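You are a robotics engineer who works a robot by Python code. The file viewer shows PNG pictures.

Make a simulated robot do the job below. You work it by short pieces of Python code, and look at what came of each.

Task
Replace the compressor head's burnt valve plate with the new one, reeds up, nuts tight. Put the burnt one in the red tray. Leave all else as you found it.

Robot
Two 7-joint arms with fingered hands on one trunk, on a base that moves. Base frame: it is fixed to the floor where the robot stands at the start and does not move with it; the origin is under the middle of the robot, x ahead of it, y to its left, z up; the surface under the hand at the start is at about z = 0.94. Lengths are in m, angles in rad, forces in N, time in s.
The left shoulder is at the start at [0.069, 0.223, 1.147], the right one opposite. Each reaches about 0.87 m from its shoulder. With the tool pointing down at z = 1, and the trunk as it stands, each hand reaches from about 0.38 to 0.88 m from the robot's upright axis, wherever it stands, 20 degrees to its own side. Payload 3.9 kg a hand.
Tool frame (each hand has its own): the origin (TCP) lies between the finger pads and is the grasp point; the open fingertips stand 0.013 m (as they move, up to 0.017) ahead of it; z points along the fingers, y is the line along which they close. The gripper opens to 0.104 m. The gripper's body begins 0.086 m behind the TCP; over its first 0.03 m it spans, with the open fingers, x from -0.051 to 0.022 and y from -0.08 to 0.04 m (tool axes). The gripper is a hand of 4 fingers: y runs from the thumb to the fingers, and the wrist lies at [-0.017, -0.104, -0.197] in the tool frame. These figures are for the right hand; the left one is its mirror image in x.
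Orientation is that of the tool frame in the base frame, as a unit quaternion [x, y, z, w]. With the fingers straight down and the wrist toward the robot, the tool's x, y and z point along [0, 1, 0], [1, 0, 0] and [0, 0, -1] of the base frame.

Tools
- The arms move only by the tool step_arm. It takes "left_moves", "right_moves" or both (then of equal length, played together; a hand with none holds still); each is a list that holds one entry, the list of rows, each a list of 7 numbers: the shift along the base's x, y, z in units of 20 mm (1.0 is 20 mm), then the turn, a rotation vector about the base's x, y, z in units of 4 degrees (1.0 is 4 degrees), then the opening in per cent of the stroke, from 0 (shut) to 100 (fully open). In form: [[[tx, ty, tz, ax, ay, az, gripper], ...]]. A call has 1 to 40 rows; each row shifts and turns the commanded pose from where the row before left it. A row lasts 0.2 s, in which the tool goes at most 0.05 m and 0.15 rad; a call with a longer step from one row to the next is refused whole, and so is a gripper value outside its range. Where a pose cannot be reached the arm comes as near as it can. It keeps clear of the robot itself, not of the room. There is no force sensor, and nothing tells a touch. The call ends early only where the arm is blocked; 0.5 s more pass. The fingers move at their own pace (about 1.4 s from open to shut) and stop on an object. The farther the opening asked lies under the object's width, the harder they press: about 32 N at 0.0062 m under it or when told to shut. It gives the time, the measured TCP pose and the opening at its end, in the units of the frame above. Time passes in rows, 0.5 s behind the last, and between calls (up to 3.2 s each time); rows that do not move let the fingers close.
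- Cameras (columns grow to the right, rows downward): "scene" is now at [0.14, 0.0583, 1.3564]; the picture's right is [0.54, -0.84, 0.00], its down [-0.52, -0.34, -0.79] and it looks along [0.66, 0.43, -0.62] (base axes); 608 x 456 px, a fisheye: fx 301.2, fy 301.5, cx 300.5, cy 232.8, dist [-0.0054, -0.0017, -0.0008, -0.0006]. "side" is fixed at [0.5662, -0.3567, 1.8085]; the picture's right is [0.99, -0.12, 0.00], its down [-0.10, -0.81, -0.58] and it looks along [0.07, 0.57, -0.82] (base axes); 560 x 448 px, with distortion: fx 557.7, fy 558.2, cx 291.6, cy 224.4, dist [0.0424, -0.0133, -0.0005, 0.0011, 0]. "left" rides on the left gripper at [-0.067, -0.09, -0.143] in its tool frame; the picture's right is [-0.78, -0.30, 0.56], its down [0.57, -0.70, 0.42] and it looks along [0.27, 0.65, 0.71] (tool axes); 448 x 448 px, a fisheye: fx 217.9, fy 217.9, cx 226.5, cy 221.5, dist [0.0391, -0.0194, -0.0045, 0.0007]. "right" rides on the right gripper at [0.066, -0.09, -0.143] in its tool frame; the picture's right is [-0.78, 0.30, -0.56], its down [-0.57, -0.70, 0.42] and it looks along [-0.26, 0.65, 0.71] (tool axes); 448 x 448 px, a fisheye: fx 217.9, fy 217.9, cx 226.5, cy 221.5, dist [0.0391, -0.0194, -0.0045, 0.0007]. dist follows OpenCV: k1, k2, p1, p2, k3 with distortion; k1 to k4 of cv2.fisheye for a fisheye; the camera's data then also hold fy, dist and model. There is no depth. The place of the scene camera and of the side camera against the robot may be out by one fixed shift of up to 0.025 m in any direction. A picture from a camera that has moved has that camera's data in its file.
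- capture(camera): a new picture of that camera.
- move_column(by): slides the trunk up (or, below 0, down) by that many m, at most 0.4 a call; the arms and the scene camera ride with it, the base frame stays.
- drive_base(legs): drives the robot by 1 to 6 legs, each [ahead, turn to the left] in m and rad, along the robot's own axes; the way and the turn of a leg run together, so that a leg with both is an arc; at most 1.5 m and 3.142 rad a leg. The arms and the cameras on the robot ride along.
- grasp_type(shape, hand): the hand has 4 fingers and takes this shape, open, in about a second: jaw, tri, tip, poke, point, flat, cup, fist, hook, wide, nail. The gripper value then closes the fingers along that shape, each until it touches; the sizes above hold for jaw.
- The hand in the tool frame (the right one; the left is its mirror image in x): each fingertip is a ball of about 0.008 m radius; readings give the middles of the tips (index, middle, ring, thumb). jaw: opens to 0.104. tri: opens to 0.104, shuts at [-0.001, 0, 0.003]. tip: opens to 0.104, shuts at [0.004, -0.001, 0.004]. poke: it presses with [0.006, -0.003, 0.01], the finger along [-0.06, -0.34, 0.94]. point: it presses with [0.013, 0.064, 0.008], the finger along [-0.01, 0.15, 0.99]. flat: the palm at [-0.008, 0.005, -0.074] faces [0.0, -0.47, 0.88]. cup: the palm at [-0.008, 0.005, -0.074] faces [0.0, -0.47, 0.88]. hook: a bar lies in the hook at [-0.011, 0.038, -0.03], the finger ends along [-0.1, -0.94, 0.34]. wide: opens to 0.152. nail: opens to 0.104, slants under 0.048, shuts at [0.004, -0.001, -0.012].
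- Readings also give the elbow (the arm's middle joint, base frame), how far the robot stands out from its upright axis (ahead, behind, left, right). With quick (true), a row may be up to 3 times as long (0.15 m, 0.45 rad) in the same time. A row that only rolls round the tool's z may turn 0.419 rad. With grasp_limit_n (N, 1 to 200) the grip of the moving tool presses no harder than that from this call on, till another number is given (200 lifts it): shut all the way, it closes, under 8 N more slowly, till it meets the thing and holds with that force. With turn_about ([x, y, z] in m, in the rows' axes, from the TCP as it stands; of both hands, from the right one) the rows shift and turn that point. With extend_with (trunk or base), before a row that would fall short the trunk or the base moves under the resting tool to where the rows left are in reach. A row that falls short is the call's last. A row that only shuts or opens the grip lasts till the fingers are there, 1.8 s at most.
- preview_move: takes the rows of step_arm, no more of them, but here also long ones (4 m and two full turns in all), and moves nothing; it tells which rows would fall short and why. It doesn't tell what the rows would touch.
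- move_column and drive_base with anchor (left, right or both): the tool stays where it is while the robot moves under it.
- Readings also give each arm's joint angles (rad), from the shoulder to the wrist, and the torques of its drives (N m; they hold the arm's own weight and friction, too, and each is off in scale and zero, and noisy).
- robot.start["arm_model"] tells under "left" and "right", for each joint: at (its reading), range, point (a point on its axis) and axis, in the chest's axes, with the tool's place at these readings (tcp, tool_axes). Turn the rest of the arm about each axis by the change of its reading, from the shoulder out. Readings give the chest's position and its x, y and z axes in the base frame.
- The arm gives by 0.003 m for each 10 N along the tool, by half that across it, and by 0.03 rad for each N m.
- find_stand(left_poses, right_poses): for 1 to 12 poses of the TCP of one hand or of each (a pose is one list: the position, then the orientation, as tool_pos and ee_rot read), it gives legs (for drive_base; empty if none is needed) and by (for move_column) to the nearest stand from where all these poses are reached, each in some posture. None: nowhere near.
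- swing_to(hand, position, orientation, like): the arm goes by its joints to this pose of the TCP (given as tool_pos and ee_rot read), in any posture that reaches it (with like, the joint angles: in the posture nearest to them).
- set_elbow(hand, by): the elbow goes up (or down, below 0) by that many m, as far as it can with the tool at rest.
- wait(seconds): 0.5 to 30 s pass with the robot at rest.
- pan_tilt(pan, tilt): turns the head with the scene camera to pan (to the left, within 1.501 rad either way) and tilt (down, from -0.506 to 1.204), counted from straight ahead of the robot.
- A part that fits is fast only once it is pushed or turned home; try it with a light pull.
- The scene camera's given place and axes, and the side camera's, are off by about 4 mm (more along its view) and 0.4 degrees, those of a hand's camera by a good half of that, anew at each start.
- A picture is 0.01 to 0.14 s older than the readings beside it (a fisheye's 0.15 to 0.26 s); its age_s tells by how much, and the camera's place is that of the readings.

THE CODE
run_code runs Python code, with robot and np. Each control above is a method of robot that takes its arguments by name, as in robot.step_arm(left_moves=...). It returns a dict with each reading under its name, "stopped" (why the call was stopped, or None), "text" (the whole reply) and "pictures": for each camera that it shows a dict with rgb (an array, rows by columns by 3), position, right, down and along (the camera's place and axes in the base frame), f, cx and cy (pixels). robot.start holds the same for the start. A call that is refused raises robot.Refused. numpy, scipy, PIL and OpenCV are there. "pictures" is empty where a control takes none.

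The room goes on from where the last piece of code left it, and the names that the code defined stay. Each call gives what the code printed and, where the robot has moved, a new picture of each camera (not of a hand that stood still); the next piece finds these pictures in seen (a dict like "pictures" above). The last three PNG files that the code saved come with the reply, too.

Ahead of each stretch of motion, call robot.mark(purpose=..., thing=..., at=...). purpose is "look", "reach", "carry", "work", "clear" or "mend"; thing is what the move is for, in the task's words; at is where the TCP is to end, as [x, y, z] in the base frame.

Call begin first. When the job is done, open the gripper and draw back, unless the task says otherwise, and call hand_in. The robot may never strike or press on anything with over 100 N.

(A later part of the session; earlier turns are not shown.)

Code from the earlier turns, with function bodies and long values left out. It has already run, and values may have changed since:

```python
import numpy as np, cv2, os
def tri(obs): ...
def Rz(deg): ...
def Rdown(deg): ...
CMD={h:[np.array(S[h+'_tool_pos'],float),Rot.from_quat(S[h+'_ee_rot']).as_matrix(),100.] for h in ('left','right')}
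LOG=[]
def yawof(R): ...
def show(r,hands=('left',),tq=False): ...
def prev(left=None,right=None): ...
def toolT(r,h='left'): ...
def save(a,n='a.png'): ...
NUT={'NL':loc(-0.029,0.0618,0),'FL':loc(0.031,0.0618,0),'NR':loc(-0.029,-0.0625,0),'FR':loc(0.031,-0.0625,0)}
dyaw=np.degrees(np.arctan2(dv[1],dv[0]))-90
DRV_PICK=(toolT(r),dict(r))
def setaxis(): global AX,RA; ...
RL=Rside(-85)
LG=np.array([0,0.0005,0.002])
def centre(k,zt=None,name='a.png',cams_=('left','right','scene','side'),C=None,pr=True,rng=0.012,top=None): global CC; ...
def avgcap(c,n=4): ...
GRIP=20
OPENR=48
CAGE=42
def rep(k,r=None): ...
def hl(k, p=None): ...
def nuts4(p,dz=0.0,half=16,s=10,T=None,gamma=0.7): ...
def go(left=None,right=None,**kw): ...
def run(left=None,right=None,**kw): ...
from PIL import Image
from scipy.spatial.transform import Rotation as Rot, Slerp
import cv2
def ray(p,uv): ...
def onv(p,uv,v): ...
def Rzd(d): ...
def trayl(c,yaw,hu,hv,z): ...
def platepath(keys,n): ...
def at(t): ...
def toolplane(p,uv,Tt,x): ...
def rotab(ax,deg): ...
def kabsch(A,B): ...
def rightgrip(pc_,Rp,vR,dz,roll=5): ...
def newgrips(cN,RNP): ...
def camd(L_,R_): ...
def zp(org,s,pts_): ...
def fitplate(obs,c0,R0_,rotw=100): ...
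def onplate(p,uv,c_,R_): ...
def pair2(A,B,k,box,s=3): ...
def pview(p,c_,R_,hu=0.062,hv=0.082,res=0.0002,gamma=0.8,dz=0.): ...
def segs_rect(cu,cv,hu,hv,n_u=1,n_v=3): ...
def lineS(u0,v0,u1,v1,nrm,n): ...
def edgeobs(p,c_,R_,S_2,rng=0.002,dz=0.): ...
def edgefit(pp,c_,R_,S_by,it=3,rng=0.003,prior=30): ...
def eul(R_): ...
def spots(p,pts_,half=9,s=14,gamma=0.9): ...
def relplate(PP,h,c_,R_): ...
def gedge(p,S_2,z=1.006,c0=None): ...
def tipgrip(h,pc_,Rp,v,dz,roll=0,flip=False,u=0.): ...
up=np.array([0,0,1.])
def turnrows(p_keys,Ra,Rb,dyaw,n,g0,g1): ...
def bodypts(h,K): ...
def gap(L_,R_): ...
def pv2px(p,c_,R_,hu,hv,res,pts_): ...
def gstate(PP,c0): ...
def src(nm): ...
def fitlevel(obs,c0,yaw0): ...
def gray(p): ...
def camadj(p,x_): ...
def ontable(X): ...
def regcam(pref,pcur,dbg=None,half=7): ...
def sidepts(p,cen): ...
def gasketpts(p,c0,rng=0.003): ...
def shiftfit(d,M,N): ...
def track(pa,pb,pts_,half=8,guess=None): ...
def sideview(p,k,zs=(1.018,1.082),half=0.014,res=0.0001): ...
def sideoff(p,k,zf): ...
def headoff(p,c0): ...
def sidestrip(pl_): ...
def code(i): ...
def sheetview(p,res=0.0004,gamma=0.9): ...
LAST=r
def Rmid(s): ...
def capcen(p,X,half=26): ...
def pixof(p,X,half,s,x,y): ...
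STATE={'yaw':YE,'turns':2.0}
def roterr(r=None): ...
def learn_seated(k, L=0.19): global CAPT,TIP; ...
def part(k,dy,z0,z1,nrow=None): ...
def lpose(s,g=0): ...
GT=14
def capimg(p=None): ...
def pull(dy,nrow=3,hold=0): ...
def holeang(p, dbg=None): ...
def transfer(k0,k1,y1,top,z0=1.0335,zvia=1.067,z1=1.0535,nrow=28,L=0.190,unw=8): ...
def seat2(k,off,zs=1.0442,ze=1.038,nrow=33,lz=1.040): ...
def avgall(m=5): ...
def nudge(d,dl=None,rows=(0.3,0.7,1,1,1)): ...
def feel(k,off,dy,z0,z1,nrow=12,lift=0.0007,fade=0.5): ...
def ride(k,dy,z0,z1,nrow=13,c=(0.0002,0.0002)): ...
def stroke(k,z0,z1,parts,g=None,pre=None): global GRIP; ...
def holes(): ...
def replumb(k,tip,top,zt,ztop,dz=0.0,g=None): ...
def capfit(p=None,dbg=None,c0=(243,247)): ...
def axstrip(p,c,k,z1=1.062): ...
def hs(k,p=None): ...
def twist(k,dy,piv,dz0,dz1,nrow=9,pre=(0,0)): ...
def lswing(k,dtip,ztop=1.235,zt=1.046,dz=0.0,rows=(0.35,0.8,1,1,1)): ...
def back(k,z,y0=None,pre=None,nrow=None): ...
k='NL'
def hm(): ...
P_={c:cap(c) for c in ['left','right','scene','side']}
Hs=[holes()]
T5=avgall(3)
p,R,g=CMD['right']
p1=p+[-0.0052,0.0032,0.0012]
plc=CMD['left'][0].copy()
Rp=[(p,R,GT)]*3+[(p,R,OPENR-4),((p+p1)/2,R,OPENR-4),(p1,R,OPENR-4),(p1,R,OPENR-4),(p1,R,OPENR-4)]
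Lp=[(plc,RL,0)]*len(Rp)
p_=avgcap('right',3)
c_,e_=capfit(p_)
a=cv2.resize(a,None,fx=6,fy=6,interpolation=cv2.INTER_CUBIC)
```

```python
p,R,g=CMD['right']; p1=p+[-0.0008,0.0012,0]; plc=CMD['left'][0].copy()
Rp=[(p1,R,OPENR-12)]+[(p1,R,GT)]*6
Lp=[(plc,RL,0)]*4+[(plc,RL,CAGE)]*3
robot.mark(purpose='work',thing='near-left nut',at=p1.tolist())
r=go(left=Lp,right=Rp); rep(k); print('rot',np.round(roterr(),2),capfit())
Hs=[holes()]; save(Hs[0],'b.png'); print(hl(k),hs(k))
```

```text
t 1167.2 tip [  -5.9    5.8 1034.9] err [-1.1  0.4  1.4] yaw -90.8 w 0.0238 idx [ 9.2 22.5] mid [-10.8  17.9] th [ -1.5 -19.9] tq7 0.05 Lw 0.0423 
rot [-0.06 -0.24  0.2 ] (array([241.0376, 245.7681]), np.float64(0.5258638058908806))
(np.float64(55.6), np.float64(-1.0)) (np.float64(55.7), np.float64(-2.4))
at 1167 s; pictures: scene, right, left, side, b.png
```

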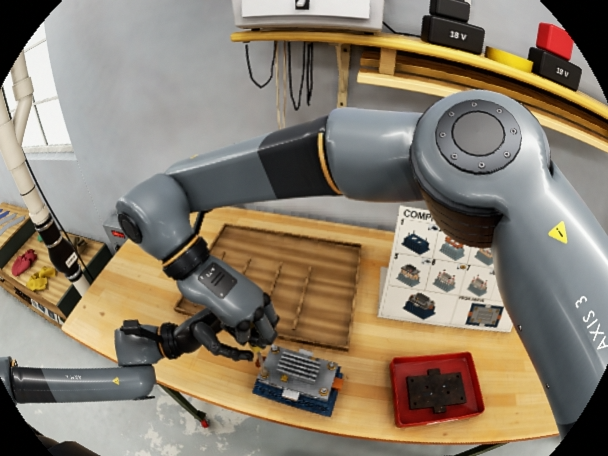

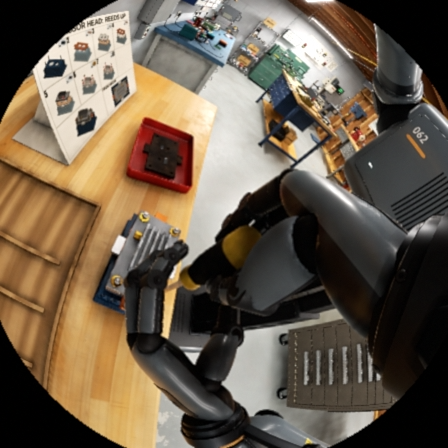

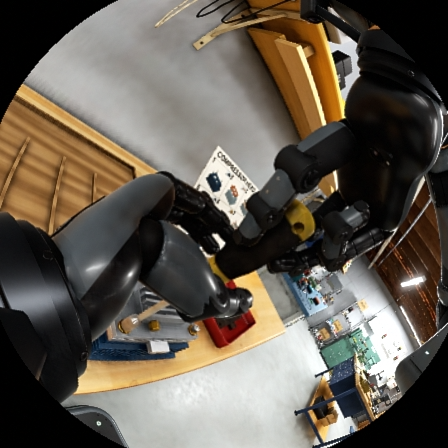

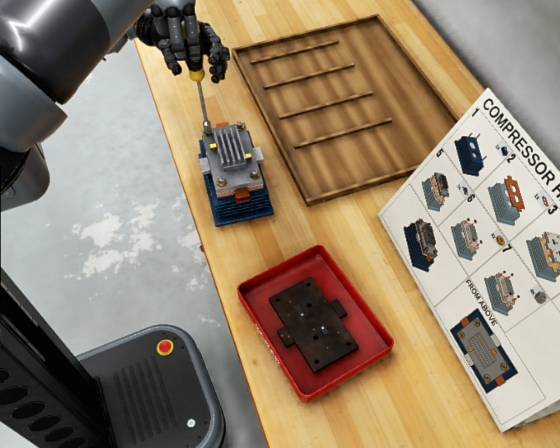

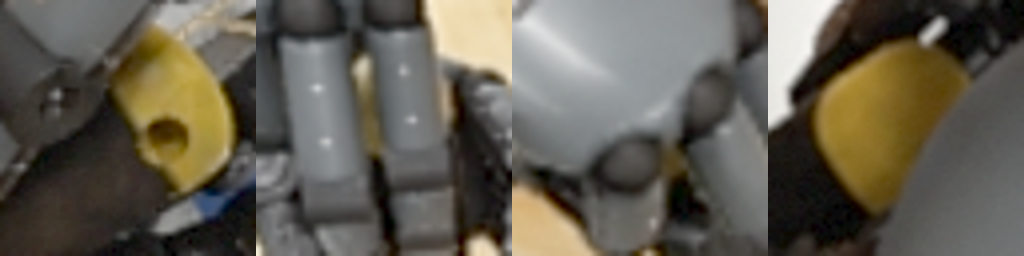

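```python
def pull2(dy,nrow=3,cx=0.0015):
    p,R,g=CMD['right']; c=p+R@[cx,0,0]; out=[]
    for i in range(1,nrow+1):
        Q=Rz(-dy*i/nrow); out.append((c+Q@(p-c),Q@R,g))
    r=run(right=out); STATE['yaw']-=dy; rep(k); print('   rot',np.round(roterr(),2),'cap',np.round(capfit()[0],1),'tq',r['right_joint torques'][-3:]); return r
robot.mark(purpose='work',thing='near-left nut',at=CMD['right'][0].tolist())
r=pull2(35,nrow=4); Hs.append(holes()); save(np.vstack(Hs),'b.png'); print(hl(k),hs(k))
```

```text
t 1168.5 tip [  -1.9    2.5 1034.1] err [ 2.  -3.1  0.6] yaw -124.8 w 0.0198 idx [ 7.6 18.9] mid [-10.8  17.9] th [-10.2 -19.5] tq7 0.51 Lw 0.0423 
   rot [-0.18 -0.45  1.2 ] cap [248.1 247.2] tq [1.94, 0.3, 0.51]
(np.float64(54.7), np.float64(-1.5)) (np.float64(55.2), np.float64(-2.3))
at 1168 s; pictures: scene, right, side, b.png
```

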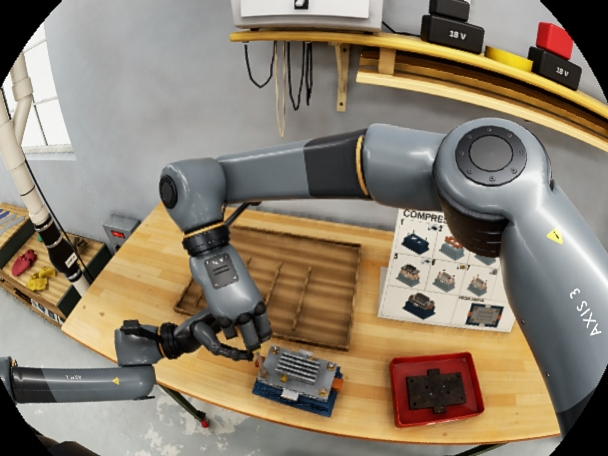

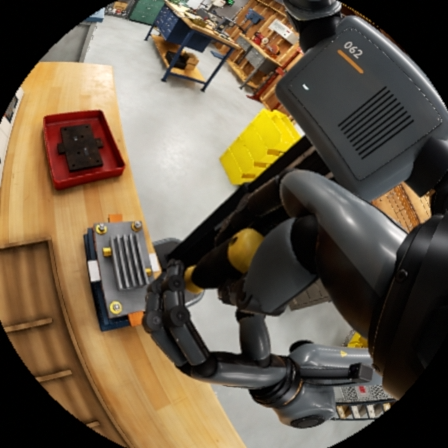

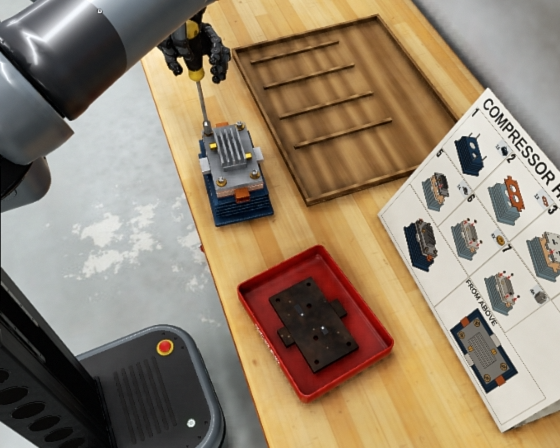

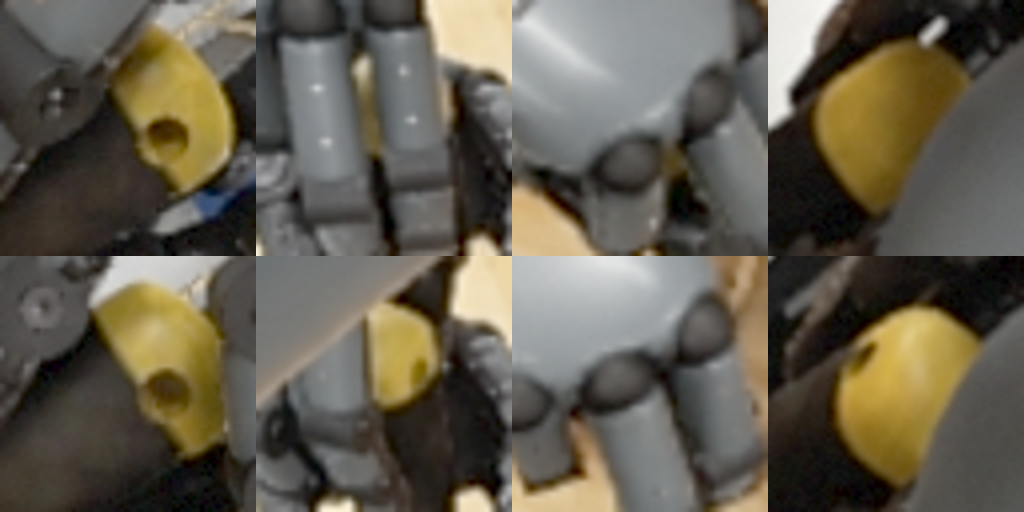

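```python
plc=CMD['left'][0].copy(); p,R,g=CMD['right']; cR=p+R@[-0.002,0,0]; cL=NUT[k]+[-0.0015,0.0015,0]
Lp=[(plc,RL,0)]*4; Rp=[(p,R,g)]*4
for s in (0.33,0.7,1.0):
    Q=Rz(-14*s); Lp.append((cL+Q@(plc-cL),Q@RL,0)); Q=Rz(-10*s); Rp.append((cR+Q@(p-cR),Q@R,g))
t_=prev(Lp,Rp); print(t_.split('\n')[0][:300]); assert t_.startswith('every row')
tl0=np.array(LAST['left_joint torques']); print(tl0)
def roterrL(r=None):
    r=LAST if r is None else r
    return np.degrees(Rot.from_matrix(toolT(r,'left')[1]@CMD['left'][1].T).as_rotvec())
print(roterrL())
robot.mark(purpose='work',thing='near-left nut',at=Rp[-1][0].tolist())
r=run(left=Lp,right=Rp); STATE['yaw']-=10; rep(k); print('   rot',np.round(roterr(),2),np.round(roterrL(),2),'cap',np.round(capfit()[0],1),'tq',r['right_joint torques'][-3:],r['left_joint torques'],r['left_fingertips'])
Hs.append(holes()); save(np.vstack(Hs),'b.png'); print(hl(k),hs(k))
```

```text
every row is in reach
[ 4.98  9.86  6.13  4.63 -0.46  1.   -0.29]
[-0.005   0.1145  0.0438]
 t 1171.9 tip [  -7.6    5.4 1034.6] err [-2.2  0.5  1.1] yaw -135.4 w 0.0148 idx [ 9.4 22. ] mid [-11.    9.8] th [  2.1 -16.6] tq7 0.25 Lw 0.0216 
   rot [-0.28 -0.1   0.57] [0.12 0.11 0.4 ] cap [228.7 232.6] tq [0.37, 0.61, 0.25] [6.85, 10.89, 6.48, 6.48, -0.7, 2.0, -0.26] [[-0.01, 0.0247, 0.0041], [0.0111, 0.0227, 0.0043], [0.0312, 0.0178, 0.0006], [0.0002, -0.011, 0.0023]]
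(np.float64(56.0), np.float64(-0.4)) (np.float64(53.3), np.float64(-1.5))
at 1172 s; pictures: scene, right, left, side, b.png
```

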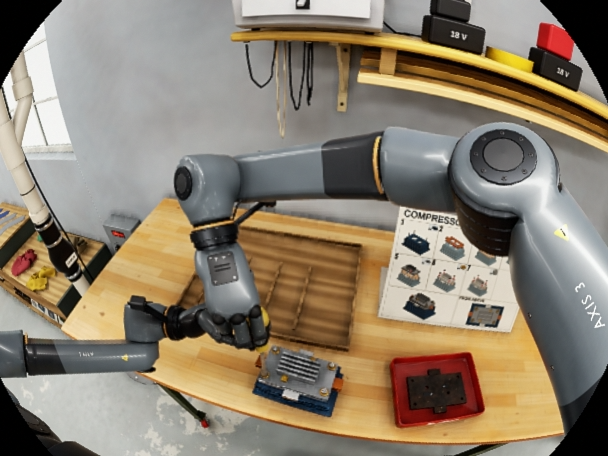

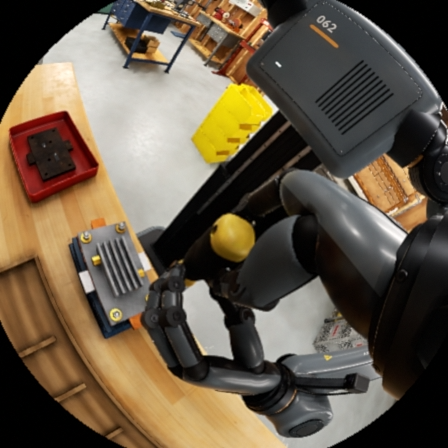

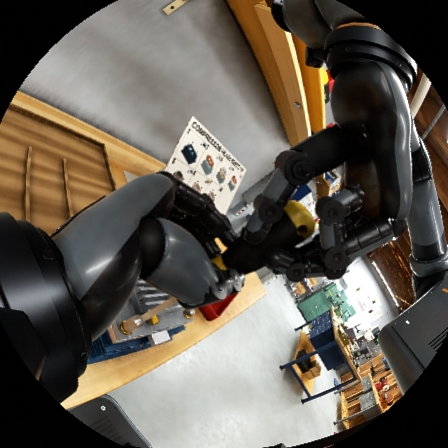

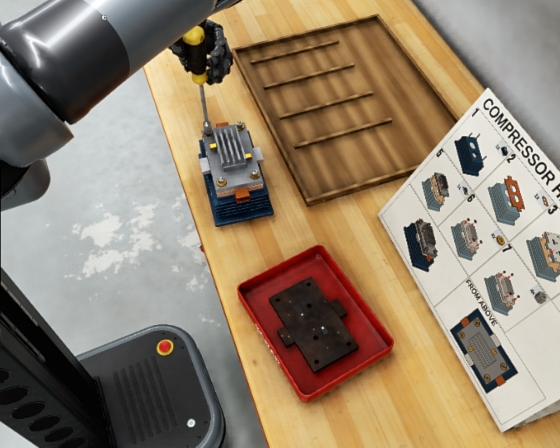

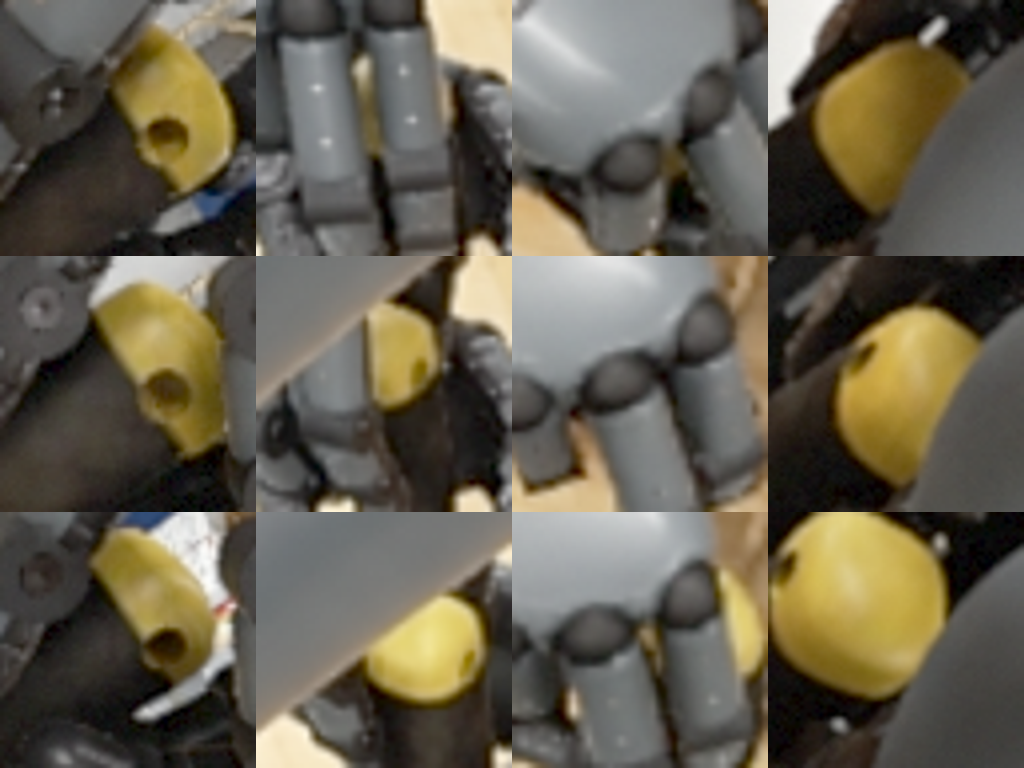

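```python
for r0 in LOG:
    t7=r0['right_joint torques'][-1]; T=np.array(r0['right_fingertips'])*1e3
    if r0['clock']<520 and r0['right_tool_pos'][2]>1.2 and r0['right_tool_pos'][2]<1.25 and r0['right_width']<0.03:
        print(r0['clock'],r0['right_tool_pos'],'yaw %.0f'%yawof(toolT(r0,'right')[1]),'w',r0['right_width'],'th',T[3,0],'t7',t7)
print('---')
for r0 in LOG:
    t7=r0['right_joint torques'][-1]; T=np.array(r0['right_fingertips'])*1e3
    if r0['clock']>=520 and abs(t7)>0.2:
        print(r0['clock'],r0['right_tool_pos'],'yaw %.0f'%yawof(toolT(r0,'right')[1]),'w',r0['right_width'],'th',T[3,0],'t7',t7)
```

```text
68.9 [0.508, 0.3994, 1.2442] yaw 85 w 0.0214 th -1.1 t7 0.11
71.4 [0.5048, 0.4039, 1.24] yaw 145 w 0.0174 th -0.5 t7 -0.05
72.4 [0.5064, 0.4023, 1.241] yaw 133 w 0.0169 th -0.9 t7 0.08
73.5 [0.5065, 0.4053, 1.2402] yaw 133 w 0.0169 th -0.9 t7 0.01
74.4 [0.5078, 0.4041, 1.244] yaw 133 w 0.0168 th -0.9 t7 0.09
75.0 [0.5044, 0.407, 1.2441] yaw 133 w 0.0153 th -3.6 t7 0.1
77.6 [0.5078, 0.401, 1.2443] yaw 133 w 0.0146 th -2.1 t7 0.05
78.8 [0.5053, 0.4019, 1.2399] yaw 133 w 0.0136 th 1.0 t7 0.0
83.6 [0.5065, 0.4043, 1.2409] yaw 133 w 0.0125 th -2.0 t7 0.14
86.1 [0.5067, 0.4039, 1.2411] yaw 133 w 0.0115 th -0.2 t7 0.1
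91.8 [0.5037, 0.4034, 1.2357] yaw 85 w 0.0246 th -0.4 t7 0.04
93.3 [0.5038, 0.4035, 1.236] yaw 85 w 0.0243 th 0.5 t7 0.03
97.7 [0.5029, 0.3986, 1.2349] yaw -126 w 0.0237 th 0.5 t7 0.03
103.1 [0.5044, 0.3976, 1.2372] yaw 85 w 0.0238 th 0.5 t7 -0.07
109.7 [0.5049, 0.399, 1.2424] yaw 85 w 0.0221 th 0.5 t7 0.05
117.3 [0.5028, 0.3985, 1.2327] yaw 84 w 0.0227 th 0.5 t7 0.03
123.6 [0.504, 0.3986, 1.2434] yaw 85 w 0.0227 th 0.5 t7 0.03
131.3 [0.5018, 0.3987, 1.2337] yaw 85 w 0.0236 th 0.4 t7 0.13
137.4 [0.5039, 0.3988, 1.2481] yaw 85 w 0.0228 th -0.2 t7 0.03
145.1 [0.5024, 0.3992, 1.237] yaw 84 w 0.0232 th 0.4 t7 -0.02
151.4 [0.5029, 0.3997, 1.2459] yaw 84 w 0.0231 th 1.3 t7 0.05
159.1 [0.5019, 0.3995, 1.2347] yaw 84 w 0.0212 th 0.2 t7 -0.05
165.5 [0.5026, 0.3987, 1.2456] yaw 85 w 0.0236 th 0.2 t7 0.06
173.2 [0.5029, 0.3981, 1.234] yaw 84 w 0.0239 th 0.2 t7 0.01
179.5 [0.5032, 0.3998, 1.2443] yaw 84 w 0.0228 th 0.2 t7 0.04
181.2 [0.5628, 0.4077, 1.2416] yaw 79 w 0.0235 th 0.8 t7 0.1
190.8 [0.5644, 0.4068, 1.2294] yaw 82 w 0.0218 th 1.0 t7 0.14
197.0 [0.5632, 0.4077, 1.2441] yaw 80 w 0.0219 th 1.0 t7 0.03
204.6 [0.5625, 0.4089, 1.2304] yaw 82 w 0.0227 th 0.2 t7 -0.03
210.9 [0.5627, 0.4077, 1.2437] yaw 79 w 0.0218 th 0.3 t7 0.03
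218.6 [0.5629, 0.407, 1.2301] yaw 82 w 0.0206 th 0.3 t7 0.11
225.0 [0.5634, 0.4074, 1.2434] yaw 80 w 0.0221 th -0.5 t7 0.06
232.7 [0.5629, 0.4079, 1.2298] yaw 82 w 0.0221 th -0.5 t7 0.03
239.0 [0.5624, 0.4079, 1.2423] yaw 80 w 0.0222 th -0.3 t7 0.02
243.1 [0.557, 0.407, 1.2329] yaw 80 w 0.0226 th -0.4 t7 0.06
245.2 [0.5568, 0.4067, 1.2328] yaw 80 w 0.0222 th -0.4 t7 -0.02
249.8 [0.558, 0.4085, 1.2339] yaw 80 w 0.0243 th -0.1 t7 0.08
251.9 [0.5627, 0.4122, 1.2371] yaw 80 w 0.0236 th 0.7 t7 0.1
259.6 [0.5569, 0.4108, 1.2341] yaw 82 w 0.0241 th 0.6 t7 0.03
266.6 [0.5572, 0.4104, 1.241] yaw 80 w 0.0218 th -0.4 t7 0.08
271.1 [0.5646, 0.4091, 1.2329] yaw -100 w 0.024 th 0.5 t7 0.01
272.2 [0.5651, 0.4084, 1.2449] yaw -100 w 0.0231 th -0.1 t7 0.04
277.6 [0.5615, 0.4066, 1.2293] yaw 82 w 0.0209 th 0.1 t7 0.12
288.1 [0.5614, 0.4072, 1.2278] yaw 80 w 0.0236 th 0.3 t7 0.1
295.3 [0.5592, 0.4067, 1.2269] yaw 82 w 0.0236 th -0.1 t7 0.08
308.4 [0.5835, 0.2813, 1.2413] yaw 80 w 0.0245 th -0.3 t7 0.08
310.3 [0.5817, 0.2829, 1.2381] yaw 80 w 0.0243 th -0.3 t7 0.02
318.5 [0.5816, 0.2841, 1.2244] yaw 82 w 0.0242 th -0.3 t7 0.1
328.6 [0.5822, 0.2827, 1.2236] yaw 80 w 0.0246 th -0.3 t7 0.05
335.9 [0.581, 0.281, 1.2243] yaw 80 w 0.0254 th 1.3 t7 0.11
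346.6 [0.5823, 0.2828, 1.2243] yaw 77 w 0.0242 th 0.5 t7 0.09
353.8 [0.5823, 0.2829, 1.2261] yaw 80 w 0.0236 th 0.5 t7 0.11
364.5 [0.5819, 0.2828, 1.2259] yaw 77 w 0.0242 th 0.8 t7 0.05
371.6 [0.5835, 0.2832, 1.2263] yaw 77 w 0.0247 th 1.5 t7 0.08
382.3 [0.5835, 0.2834, 1.2262] yaw 77 w 0.0239 th -0.4 t7 0.07
389.4 [0.582, 0.2827, 1.2306] yaw 77 w 0.0229 th -0.2 t7 0.05
397.3 [0.5826, 0.2826, 1.2275] yaw -103 w 0.0257 th 0.0 t7 0.11
401.4 [0.583, 0.2835, 1.2297] yaw 77 w 0.0232 th -0.2 t7 0.04
410.0 [0.5227, 0.2726, 1.2431] yaw 82 w 0.0222 th 0.1 t7 0.04
418.6 [0.5241, 0.2751, 1.228] yaw 80 w 0.0214 th -0.2 t7 0.11
429.3 [0.523, 0.2739, 1.2283] yaw 82 w 0.0252 th 0.0 t7 0.08
436.3 [0.5233, 0.274, 1.2274] yaw 80 w 0.0244 th 0.0 t7 0.03
446.6 [0.522, 0.2735, 1.2289] yaw 82 w 0.0241 th -0.5 t7 0.06
453.6 [0.5222, 0.2734, 1.2284] yaw 80 w 0.0244 th -0.5 t7 0.03
464.6 [0.5234, 0.2737, 1.2284] yaw 82 w 0.0251 th -0.5 t7 0.05
471.5 [0.5233, 0.2731, 1.229] yaw 79 w 0.0244 th -0.5 t7 0.05
481.8 [0.5229, 0.2728, 1.2292] yaw 82 w 0.0244 th -0.8 t7 0.1
488.9 [0.523, 0.273, 1.2294] yaw 79 w 0.0225 th 0.5 t7 0.09
497.2 [0.5235, 0.2736, 1.2276] yaw -110 w 0.0242 th 0.1 t7 0.06
501.3 [0.5234, 0.2735, 1.2278] yaw 79 w 0.0206 th -0.3 t7 0.03
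---
536.7 [0.5496, 0.3413, 1.0268] yaw 9 w 0.0917 th -3.4 t7 -0.31
545.1 [0.5515, 0.34, 1.0274] yaw 9 w 0.0893 th -2.5 t7 -0.38
612.7 [0.5463, 0.2993, 1.0524] yaw 6 w 0.0886 th 0.2 t7 0.23
792.0 [0.5026, 0.3931, 1.2248] yaw 126 w 0.0226 th -1.3 t7 0.3
793.1 [0.5025, 0.3932, 1.2248] yaw 111 w 0.0226 th 1.6 t7 0.39
794.1 [0.5021, 0.3926, 1.224] yaw 96 w 0.0228 th 3.8 t7 0.32
910.2 [0.5818, 0.2829, 1.2253] yaw -12 w 0.0203 th -5.7 t7 0.72
911.0 [0.5821, 0.2836, 1.2249] yaw -30 w 0.0203 th 1.1 t7 0.76
1033.4 [0.5216, 0.2714, 1.2272] yaw 150 w 0.0208 th -4.3 t7 0.36
1034.5 [0.5228, 0.2721, 1.2268] yaw 121 w 0.0201 th -5.5 t7 0.86
1129.8 [0.565, 0.4063, 1.2253] yaw -99 w 0.0202 th -3.9 t7 0.38
1130.7 [0.5646, 0.4064, 1.2251] yaw -129 w 0.0204 th -3.9 t7 0.6
1131.6 [0.5631, 0.4072, 1.2249] yaw -146 w 0.0195 th -2.0 t7 0.7
1151.2 [0.5073, 0.3971, 1.2226] yaw -102 w 0.0213 th -10.4 t7 0.45
1168.5 [0.5006, 0.3996, 1.2242] yaw -125 w 0.0198 th -10.200000000000001 t7 0.51
1171.9 [0.4961, 0.4029, 1.2247] yaw -135 w 0.0148 th 2.1 t7 0.25
at 1172 s; pictures: none, as the robot has not moved
```

```python
for r0 in LOG[-9:]: print(r0['clock'],r0['left_tool_pos'],r0['left_width'],np.round(np.array(r0['left_fingertips'])*1e3,1).tolist())
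print(LG, robot.start['right_tool_pos'], robot.start['left_tool_pos'], LAST['right_elbow'] if 'right_elbow' in LAST else [k_ for k_ in LAST.keys()])
plc,Rlc,_=CMD['left']; p,R,g=CMD['right']
Rp=[(p,R,40),(p,R,62),(p+up*0.006,R,62),(p+up*0.025,R,62),(p+up*0.055,R,62),(p+up*0.085,Rz(4)@R,62),(p+up*0.105,Rz(10)@R,62)]
Lp=[(plc,Rlc,0),(plc,Rlc,0),(plc+up*0.001,Rz(2)@Rlc,0),(plc+up*0.006,Rz(3)@Rlc,0),(plc+up*0.015,Rz(3)@Rlc,0),(plc+up*0.027,Rz(4)@Rlc,0),(plc+up*0.036,Rz(6)@Rlc,0)]
t_=prev(Lp,Rp); print(t_.split('\n')[0][:300])
```

```text
1148.4 [0.503, 0.3988, 1.1869] 0.0442 [[-10.4, 30.6, 4.1], [10.3, 30.2, 3.6], [32.0, 29.9, 0.0], [0.1, -31.0, 3.2]]
1149.6 [0.5035, 0.3993, 1.1868] 0.0442 [[-10.4, 30.6, 4.1], [10.3, 30.2, 3.6], [32.0, 29.9, 0.0], [0.1, -31.0, 3.2]]
1151.2 [0.5038, 0.3988, 1.1853] 0.0442 [[-10.4, 30.6, 4.1], [10.3, 30.2, 3.6], [32.0, 29.9, 0.0], [0.1, -31.0, 3.2]]
1156.3 [0.503, 0.3993, 1.1871] 0.0183 [[-7.5, 17.1, 4.2], [10.9, 16.9, 3.6], [30.0, 11.9, 0.2], [-0.7, -17.8, 2.7]]
1160.5 [0.5014, 0.3986, 1.1854] 0.0437 [[-9.2, 29.1, 4.4], [10.9, 28.7, 4.5], [31.2, 29.4, 0.2], [-0.3, -30.7, 3.3]]
1164.1 [0.5015, 0.3984, 1.1853] 0.0201 [[-7.8, 18.2, 2.7], [11.1, 17.3, 4.8], [31.0, 13.3, -0.1], [-0.2, -18.4, 2.0]]
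1167.2 [0.5013, 0.3986, 1.1855] 0.0423 [[-9.1, 28.9, 4.3], [10.9, 28.4, 3.8], [32.0, 29.0, -0.6], [0.8, -30.5, 2.5]]
1168.5 [0.5027, 0.3971, 1.187] 0.0423 [[-9.1, 28.9, 4.3], [10.9, 28.4, 3.8], [32.0, 29.0, -0.6], [0.8, -30.5, 2.5]]
1171.9 [0.5044, 0.4002, 1.1857] 0.0216 [[-10.0, 24.7, 4.1], [11.1, 22.7, 4.3], [31.2, 17.8, 0.6], [0.2, -11.0, 2.3]]
[0.     0.0005 0.002 ] [0.5944, 0.0026, 1.1781] [0.3881, 0.465, 1.1289] [0.5587, 0.1607, 1.5071]
every row is in reach
at 1172 s; pictures: scene, side
```

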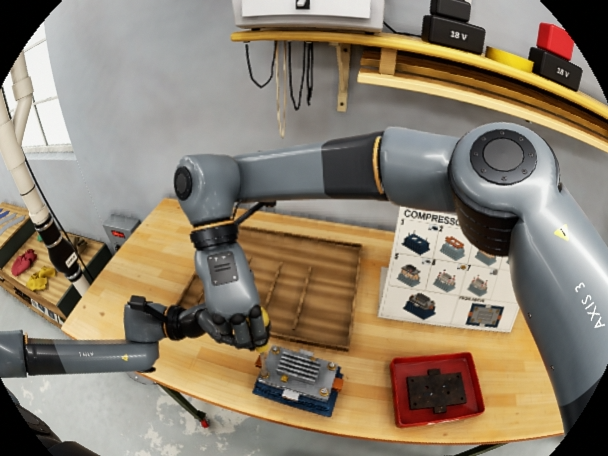

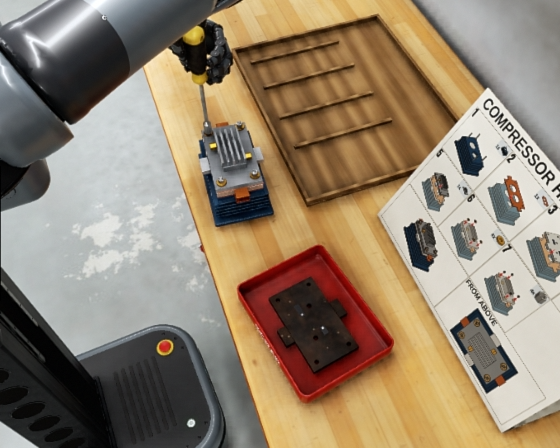

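```python
robot.mark(purpose='carry',thing='nut driver',at=Lp[-1][0].tolist())
r=go(left=Lp,right=Rp); show(r,('left','right')); print(np.round(np.array(r['left_fingertips'])*1e3,1).tolist())
T6=avgall(3)
save(np.vstack([nuts4(T6[c],half=12,s=13) for c in ('left','scene','side')]),'b.png')
Image.fromarray(T6['left']['rgb'].astype(np.uint8)).resize((896,896),Image.BICUBIC).save('a.png')
```

```text
left pos [0.5031 0.3988 1.2232] err mm [-0.2 -0.1  0.2] yaw -3.1 rot err [-0.12 -0.23 -0.09] w 0.0218 t 1175.5 stop None
right pos [0.4982 0.4019 1.3285] err mm [-0.1 -0.5 -0.1] yaw -125.7 rot err [ 0.17 -0.1   0.25] w 0.0625 t 1175.5 stop None
[[-8.7, 23.2, 4.7], [11.1, 22.7, 4.3], [31.2, 17.8, 0.6], [0.2, -11.0, 2.3]]
at 1176 s; pictures: scene, right, left, side, b.png, a.png
```

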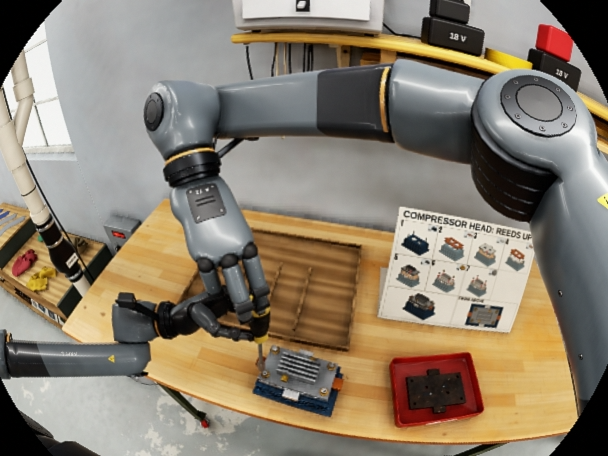

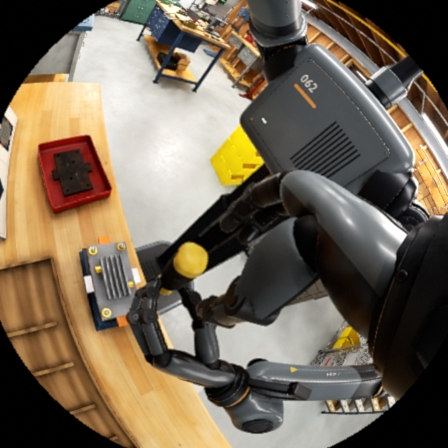

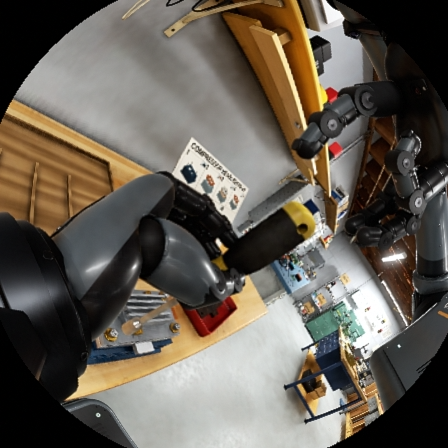

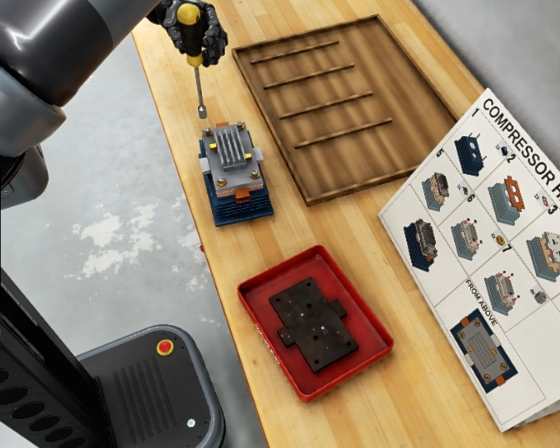

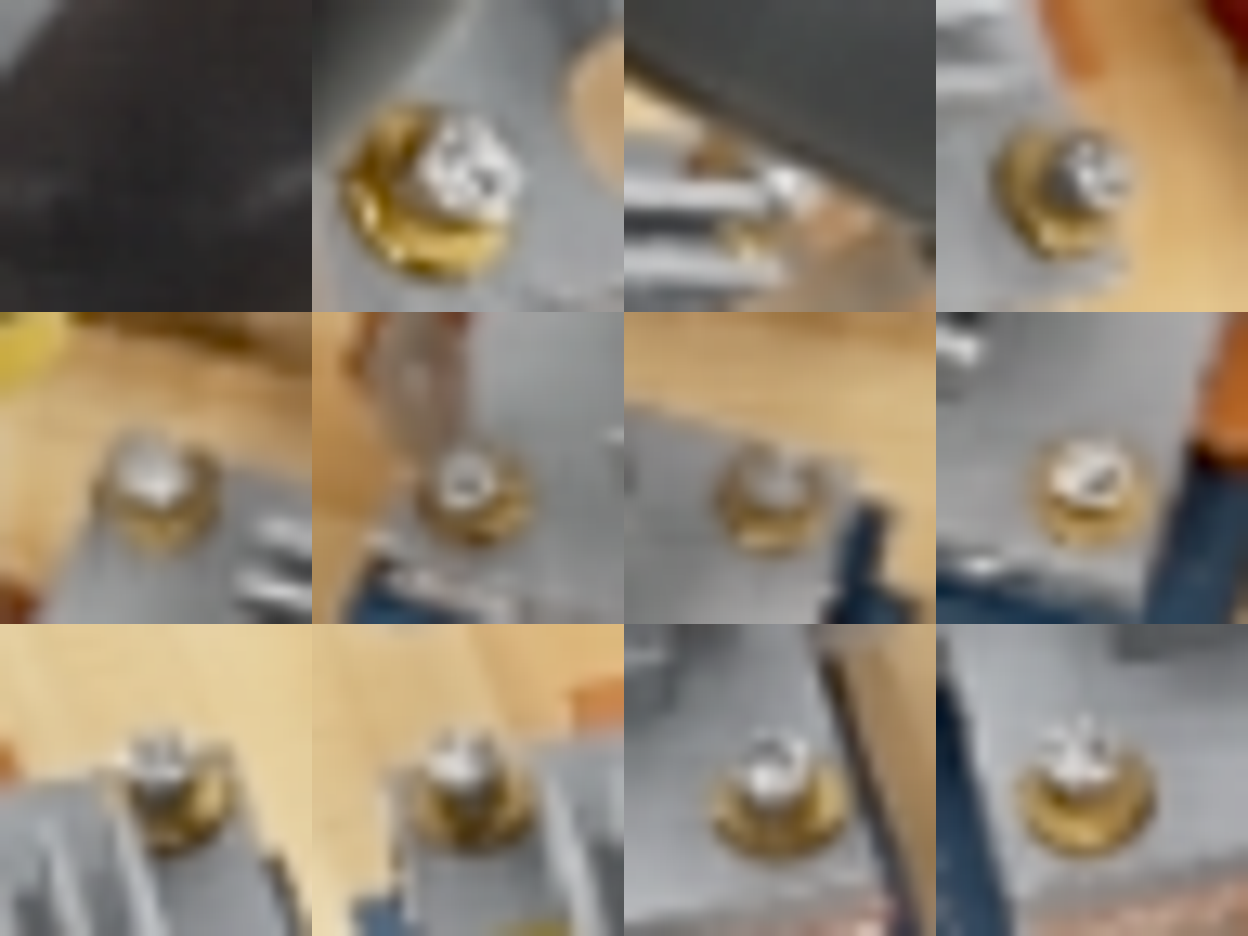

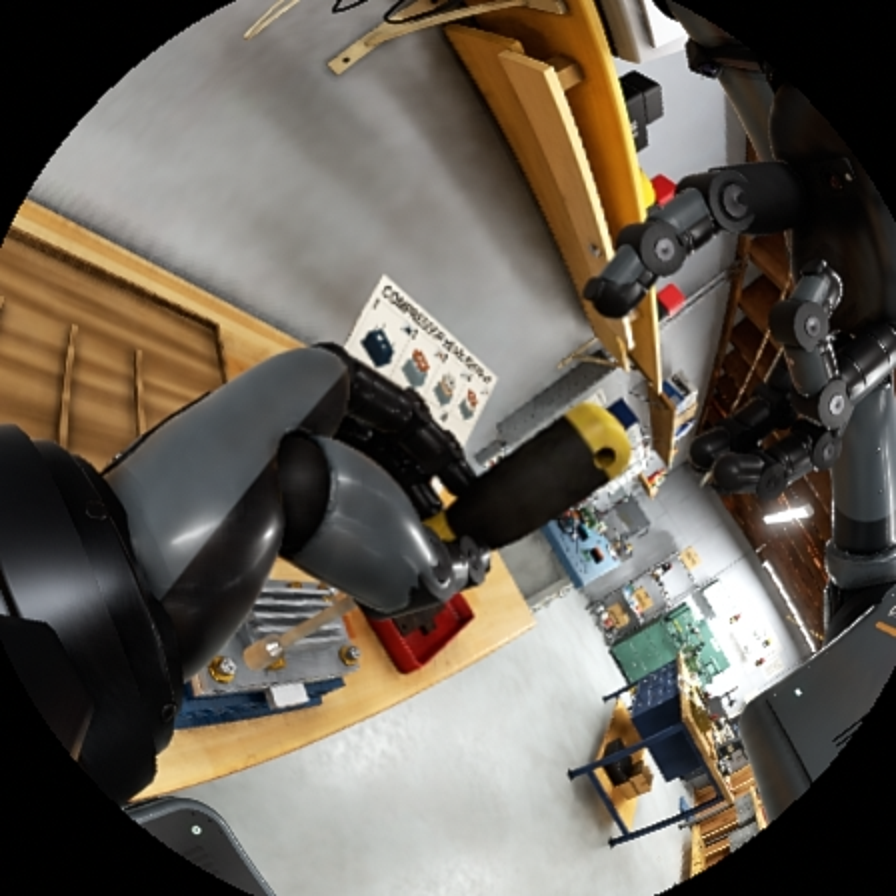

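```python
print(src('tri')); print(src('Rtilt')); print(src('Rside')); print(src('avgall'))
capX,e1_=tri([(T6['left'],(299.5,221)),(T6['right'],(190.5,260.5)),(T6['side'],(189,14))])[:2]; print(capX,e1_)
sokX,e2_=tri([(T6['left'],(130.5,326.5)),(T6['side'],(202.3,112)),(T6['scene'],(261,361))])[:2]; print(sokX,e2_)
pl,Rl=toolT(LAST,'left'); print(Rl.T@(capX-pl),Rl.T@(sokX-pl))
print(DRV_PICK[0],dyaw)
```

```text
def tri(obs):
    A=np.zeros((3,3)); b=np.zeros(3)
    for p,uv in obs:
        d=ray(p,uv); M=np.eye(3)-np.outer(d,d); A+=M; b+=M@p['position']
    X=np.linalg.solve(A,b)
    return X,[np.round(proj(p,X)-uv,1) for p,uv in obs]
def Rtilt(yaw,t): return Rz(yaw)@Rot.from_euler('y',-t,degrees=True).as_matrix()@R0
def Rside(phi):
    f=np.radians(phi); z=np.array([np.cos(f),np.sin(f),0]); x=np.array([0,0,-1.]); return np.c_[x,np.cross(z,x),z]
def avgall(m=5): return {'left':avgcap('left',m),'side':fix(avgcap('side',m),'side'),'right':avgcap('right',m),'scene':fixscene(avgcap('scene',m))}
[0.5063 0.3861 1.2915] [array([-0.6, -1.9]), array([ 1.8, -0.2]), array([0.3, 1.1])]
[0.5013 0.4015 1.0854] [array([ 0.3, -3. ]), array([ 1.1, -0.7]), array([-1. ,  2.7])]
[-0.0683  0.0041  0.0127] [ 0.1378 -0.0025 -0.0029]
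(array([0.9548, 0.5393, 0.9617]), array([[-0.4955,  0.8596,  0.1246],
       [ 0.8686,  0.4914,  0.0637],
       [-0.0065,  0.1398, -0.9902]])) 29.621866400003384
at 1176 s; pictures: none, as the robot has not moved
```

```python
def cr(a,box,s,gm=0.5):
    x0,y0,x1,y1=box; a=(255*(np.clip(a[y0:y1,x0:x1],0,255)/255.)**gm).astype(np.uint8); return cv2.resize(a,None,fx=s,fy=s,interpolation=cv2.INTER_CUBIC)
save(np.hstack([cr(P_['left']['rgb'],(170,180,330,320),5),cr(T6['left']['rgb'],(170,180,330,320),5)]),'a.png')
save(np.hstack([cr(T6['right']['rgb'],(120,230,240,370),5),cr(T6['scene']['rgb'],(190,260,310,400),5),cr(T6['side']['rgb'],(140,0,260,140),5)]),'b.png')
```

```text
at 1176 s; pictures: a.png, b.png
```

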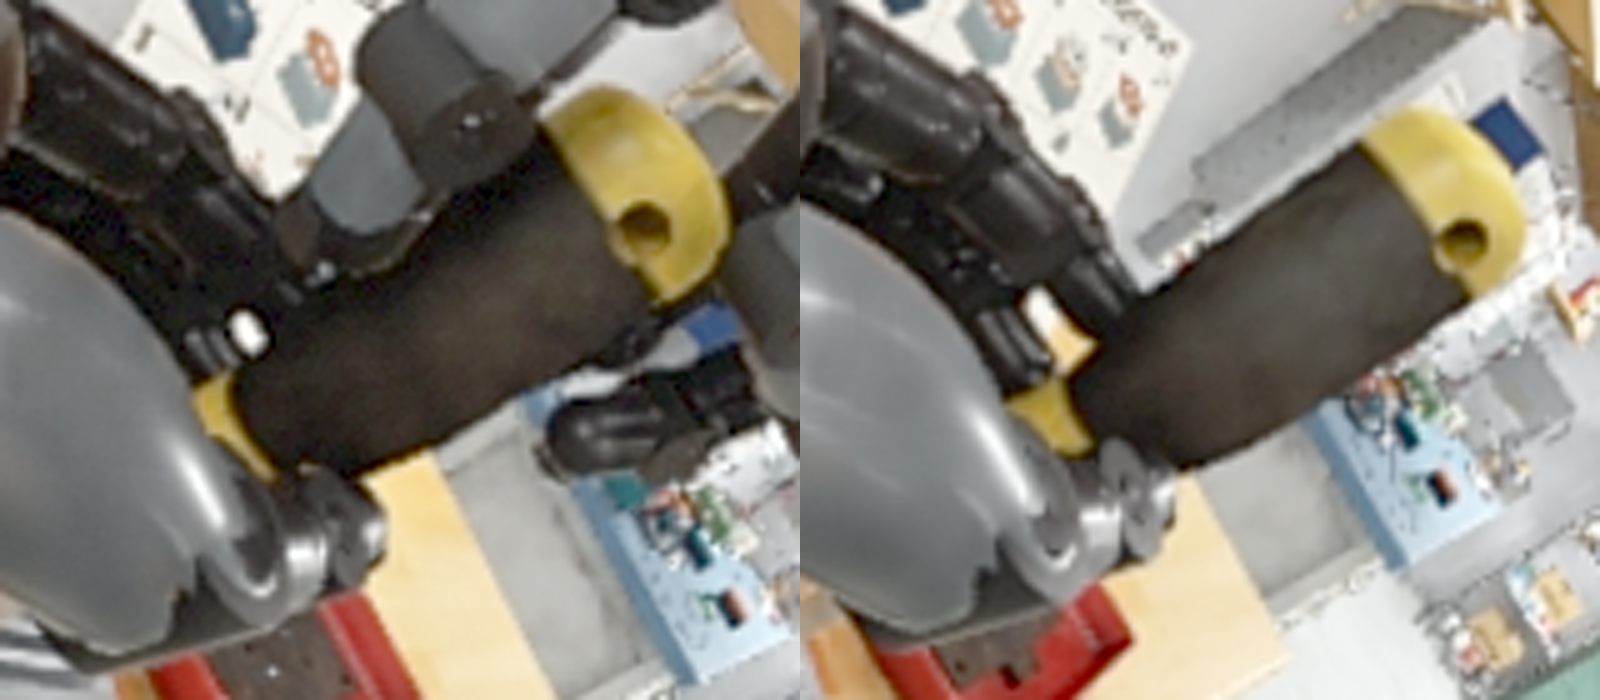

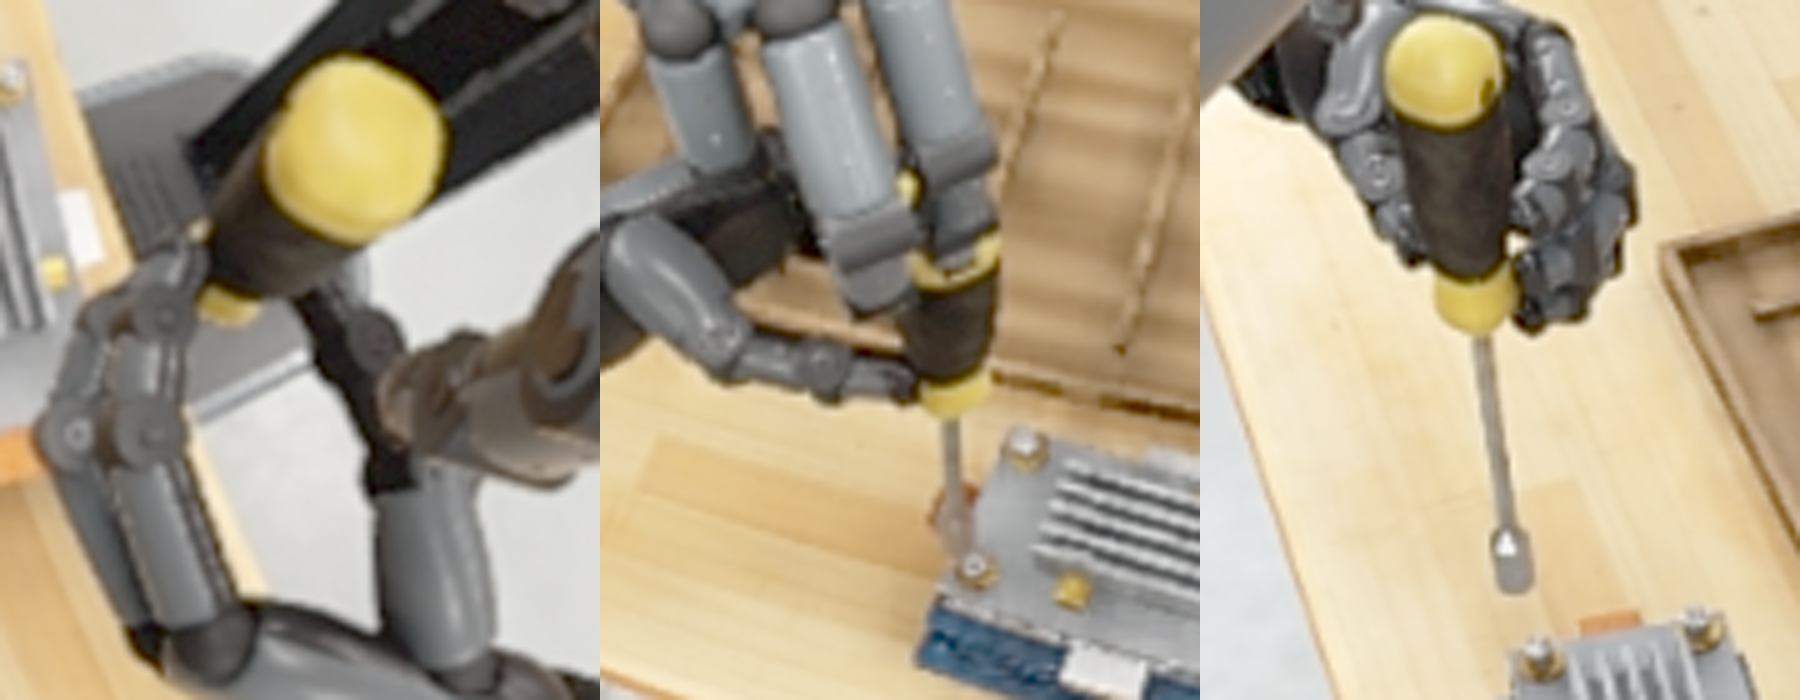

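```python
axd=(sokX-capX)/np.linalg.norm(sokX-capX)
pr_,Rr_=toolT(LAST,'right'); pc_,Rc_,_=CMD['right']
# cap on the right camera's ray, at the triangulated range
dray=ray(T6['right'],(190.8,260.0)); capR=T6['right']['position']+dray*((capX-T6['right']['position'])@dray); print(capR,capX)
Rlean=Rot.from_rotvec(np.cross(-up,axd)).as_matrix(); Rg_=Rlean@Rdown(-125)@RA
hX=capR+axd*0.0295; pg_=hX-Rg_@[0.0008,0,0]; print(pg_,Rg_[:,2])
Rp=[]
for s in (0.15,0.42,0.72,0.93,1.0):
    sl=Slerp([0,1],Rot.from_matrix([Rc_,Rg_]))(min(1,s*1.5)).as_matrix(); u_=min(1,s*2.2)
    top_=pg_-axd*(pc_[2]-pg_[2])*(1-s)
    Rp.append((top_*u_+(pc_+up*(top_[2]-pc_[2]))*(1-u_),sl,56 if s<0.9 else 48))
Rp+=[(pg_,Rg_,36)]+[(pg_,Rg_,GRIP)]*5
t_=prev(None,Rp); print(t_.split('\n')[0][:300]); assert t_.startswith('every row')
robot.mark(purpose='mend',thing='nut driver',at=pg_.tolist())
r=go(right=Rp); rep(k); print(capfit(),np.round(np.array(r['left_fingertips'])*1e3,1).tolist())
T7=avgall(3)
save(np.hstack([cr(T6['left']['rgb'],(170,180,330,320),5),cr(T7['left']['rgb'],(170,180,330,320),5)]),'a.png')
save(np.hstack([cr(T7['right']['rgb'],(160,200,280,340),5),cr(T7['scene']['rgb'],(190,260,310,400),5),cr(T7['side']['rgb'],(140,0,260,140),5)]),'b.png')
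```

```text
[0.5075 0.3856 1.291 ] [0.5063 0.3861 1.2915]
[0.5062 0.3882 1.2616] [-0.0439  0.0459 -0.998 ]
every row is in reach
 t 1179.2 tip [  -2.7    6.3 1073.3] err [-0.3  0.5  1.3] yaw -124.7 w 0.0248 idx [ 9.2 23.8] mid [-10.8  20. ] th [  0.3 -18.8] tq7 0.02 Lw 0.021 
(array([243.5633, 244.4104]), np.float64(0.6647561469518619)) [[-8.8, 23.1, 3.2], [11.4, 20.9, 4.7], [32.2, 17.2, -0.1], [-0.1, -12.5, 1.7]]
at 1179 s; pictures: scene, right, side, a.png, b.png
```

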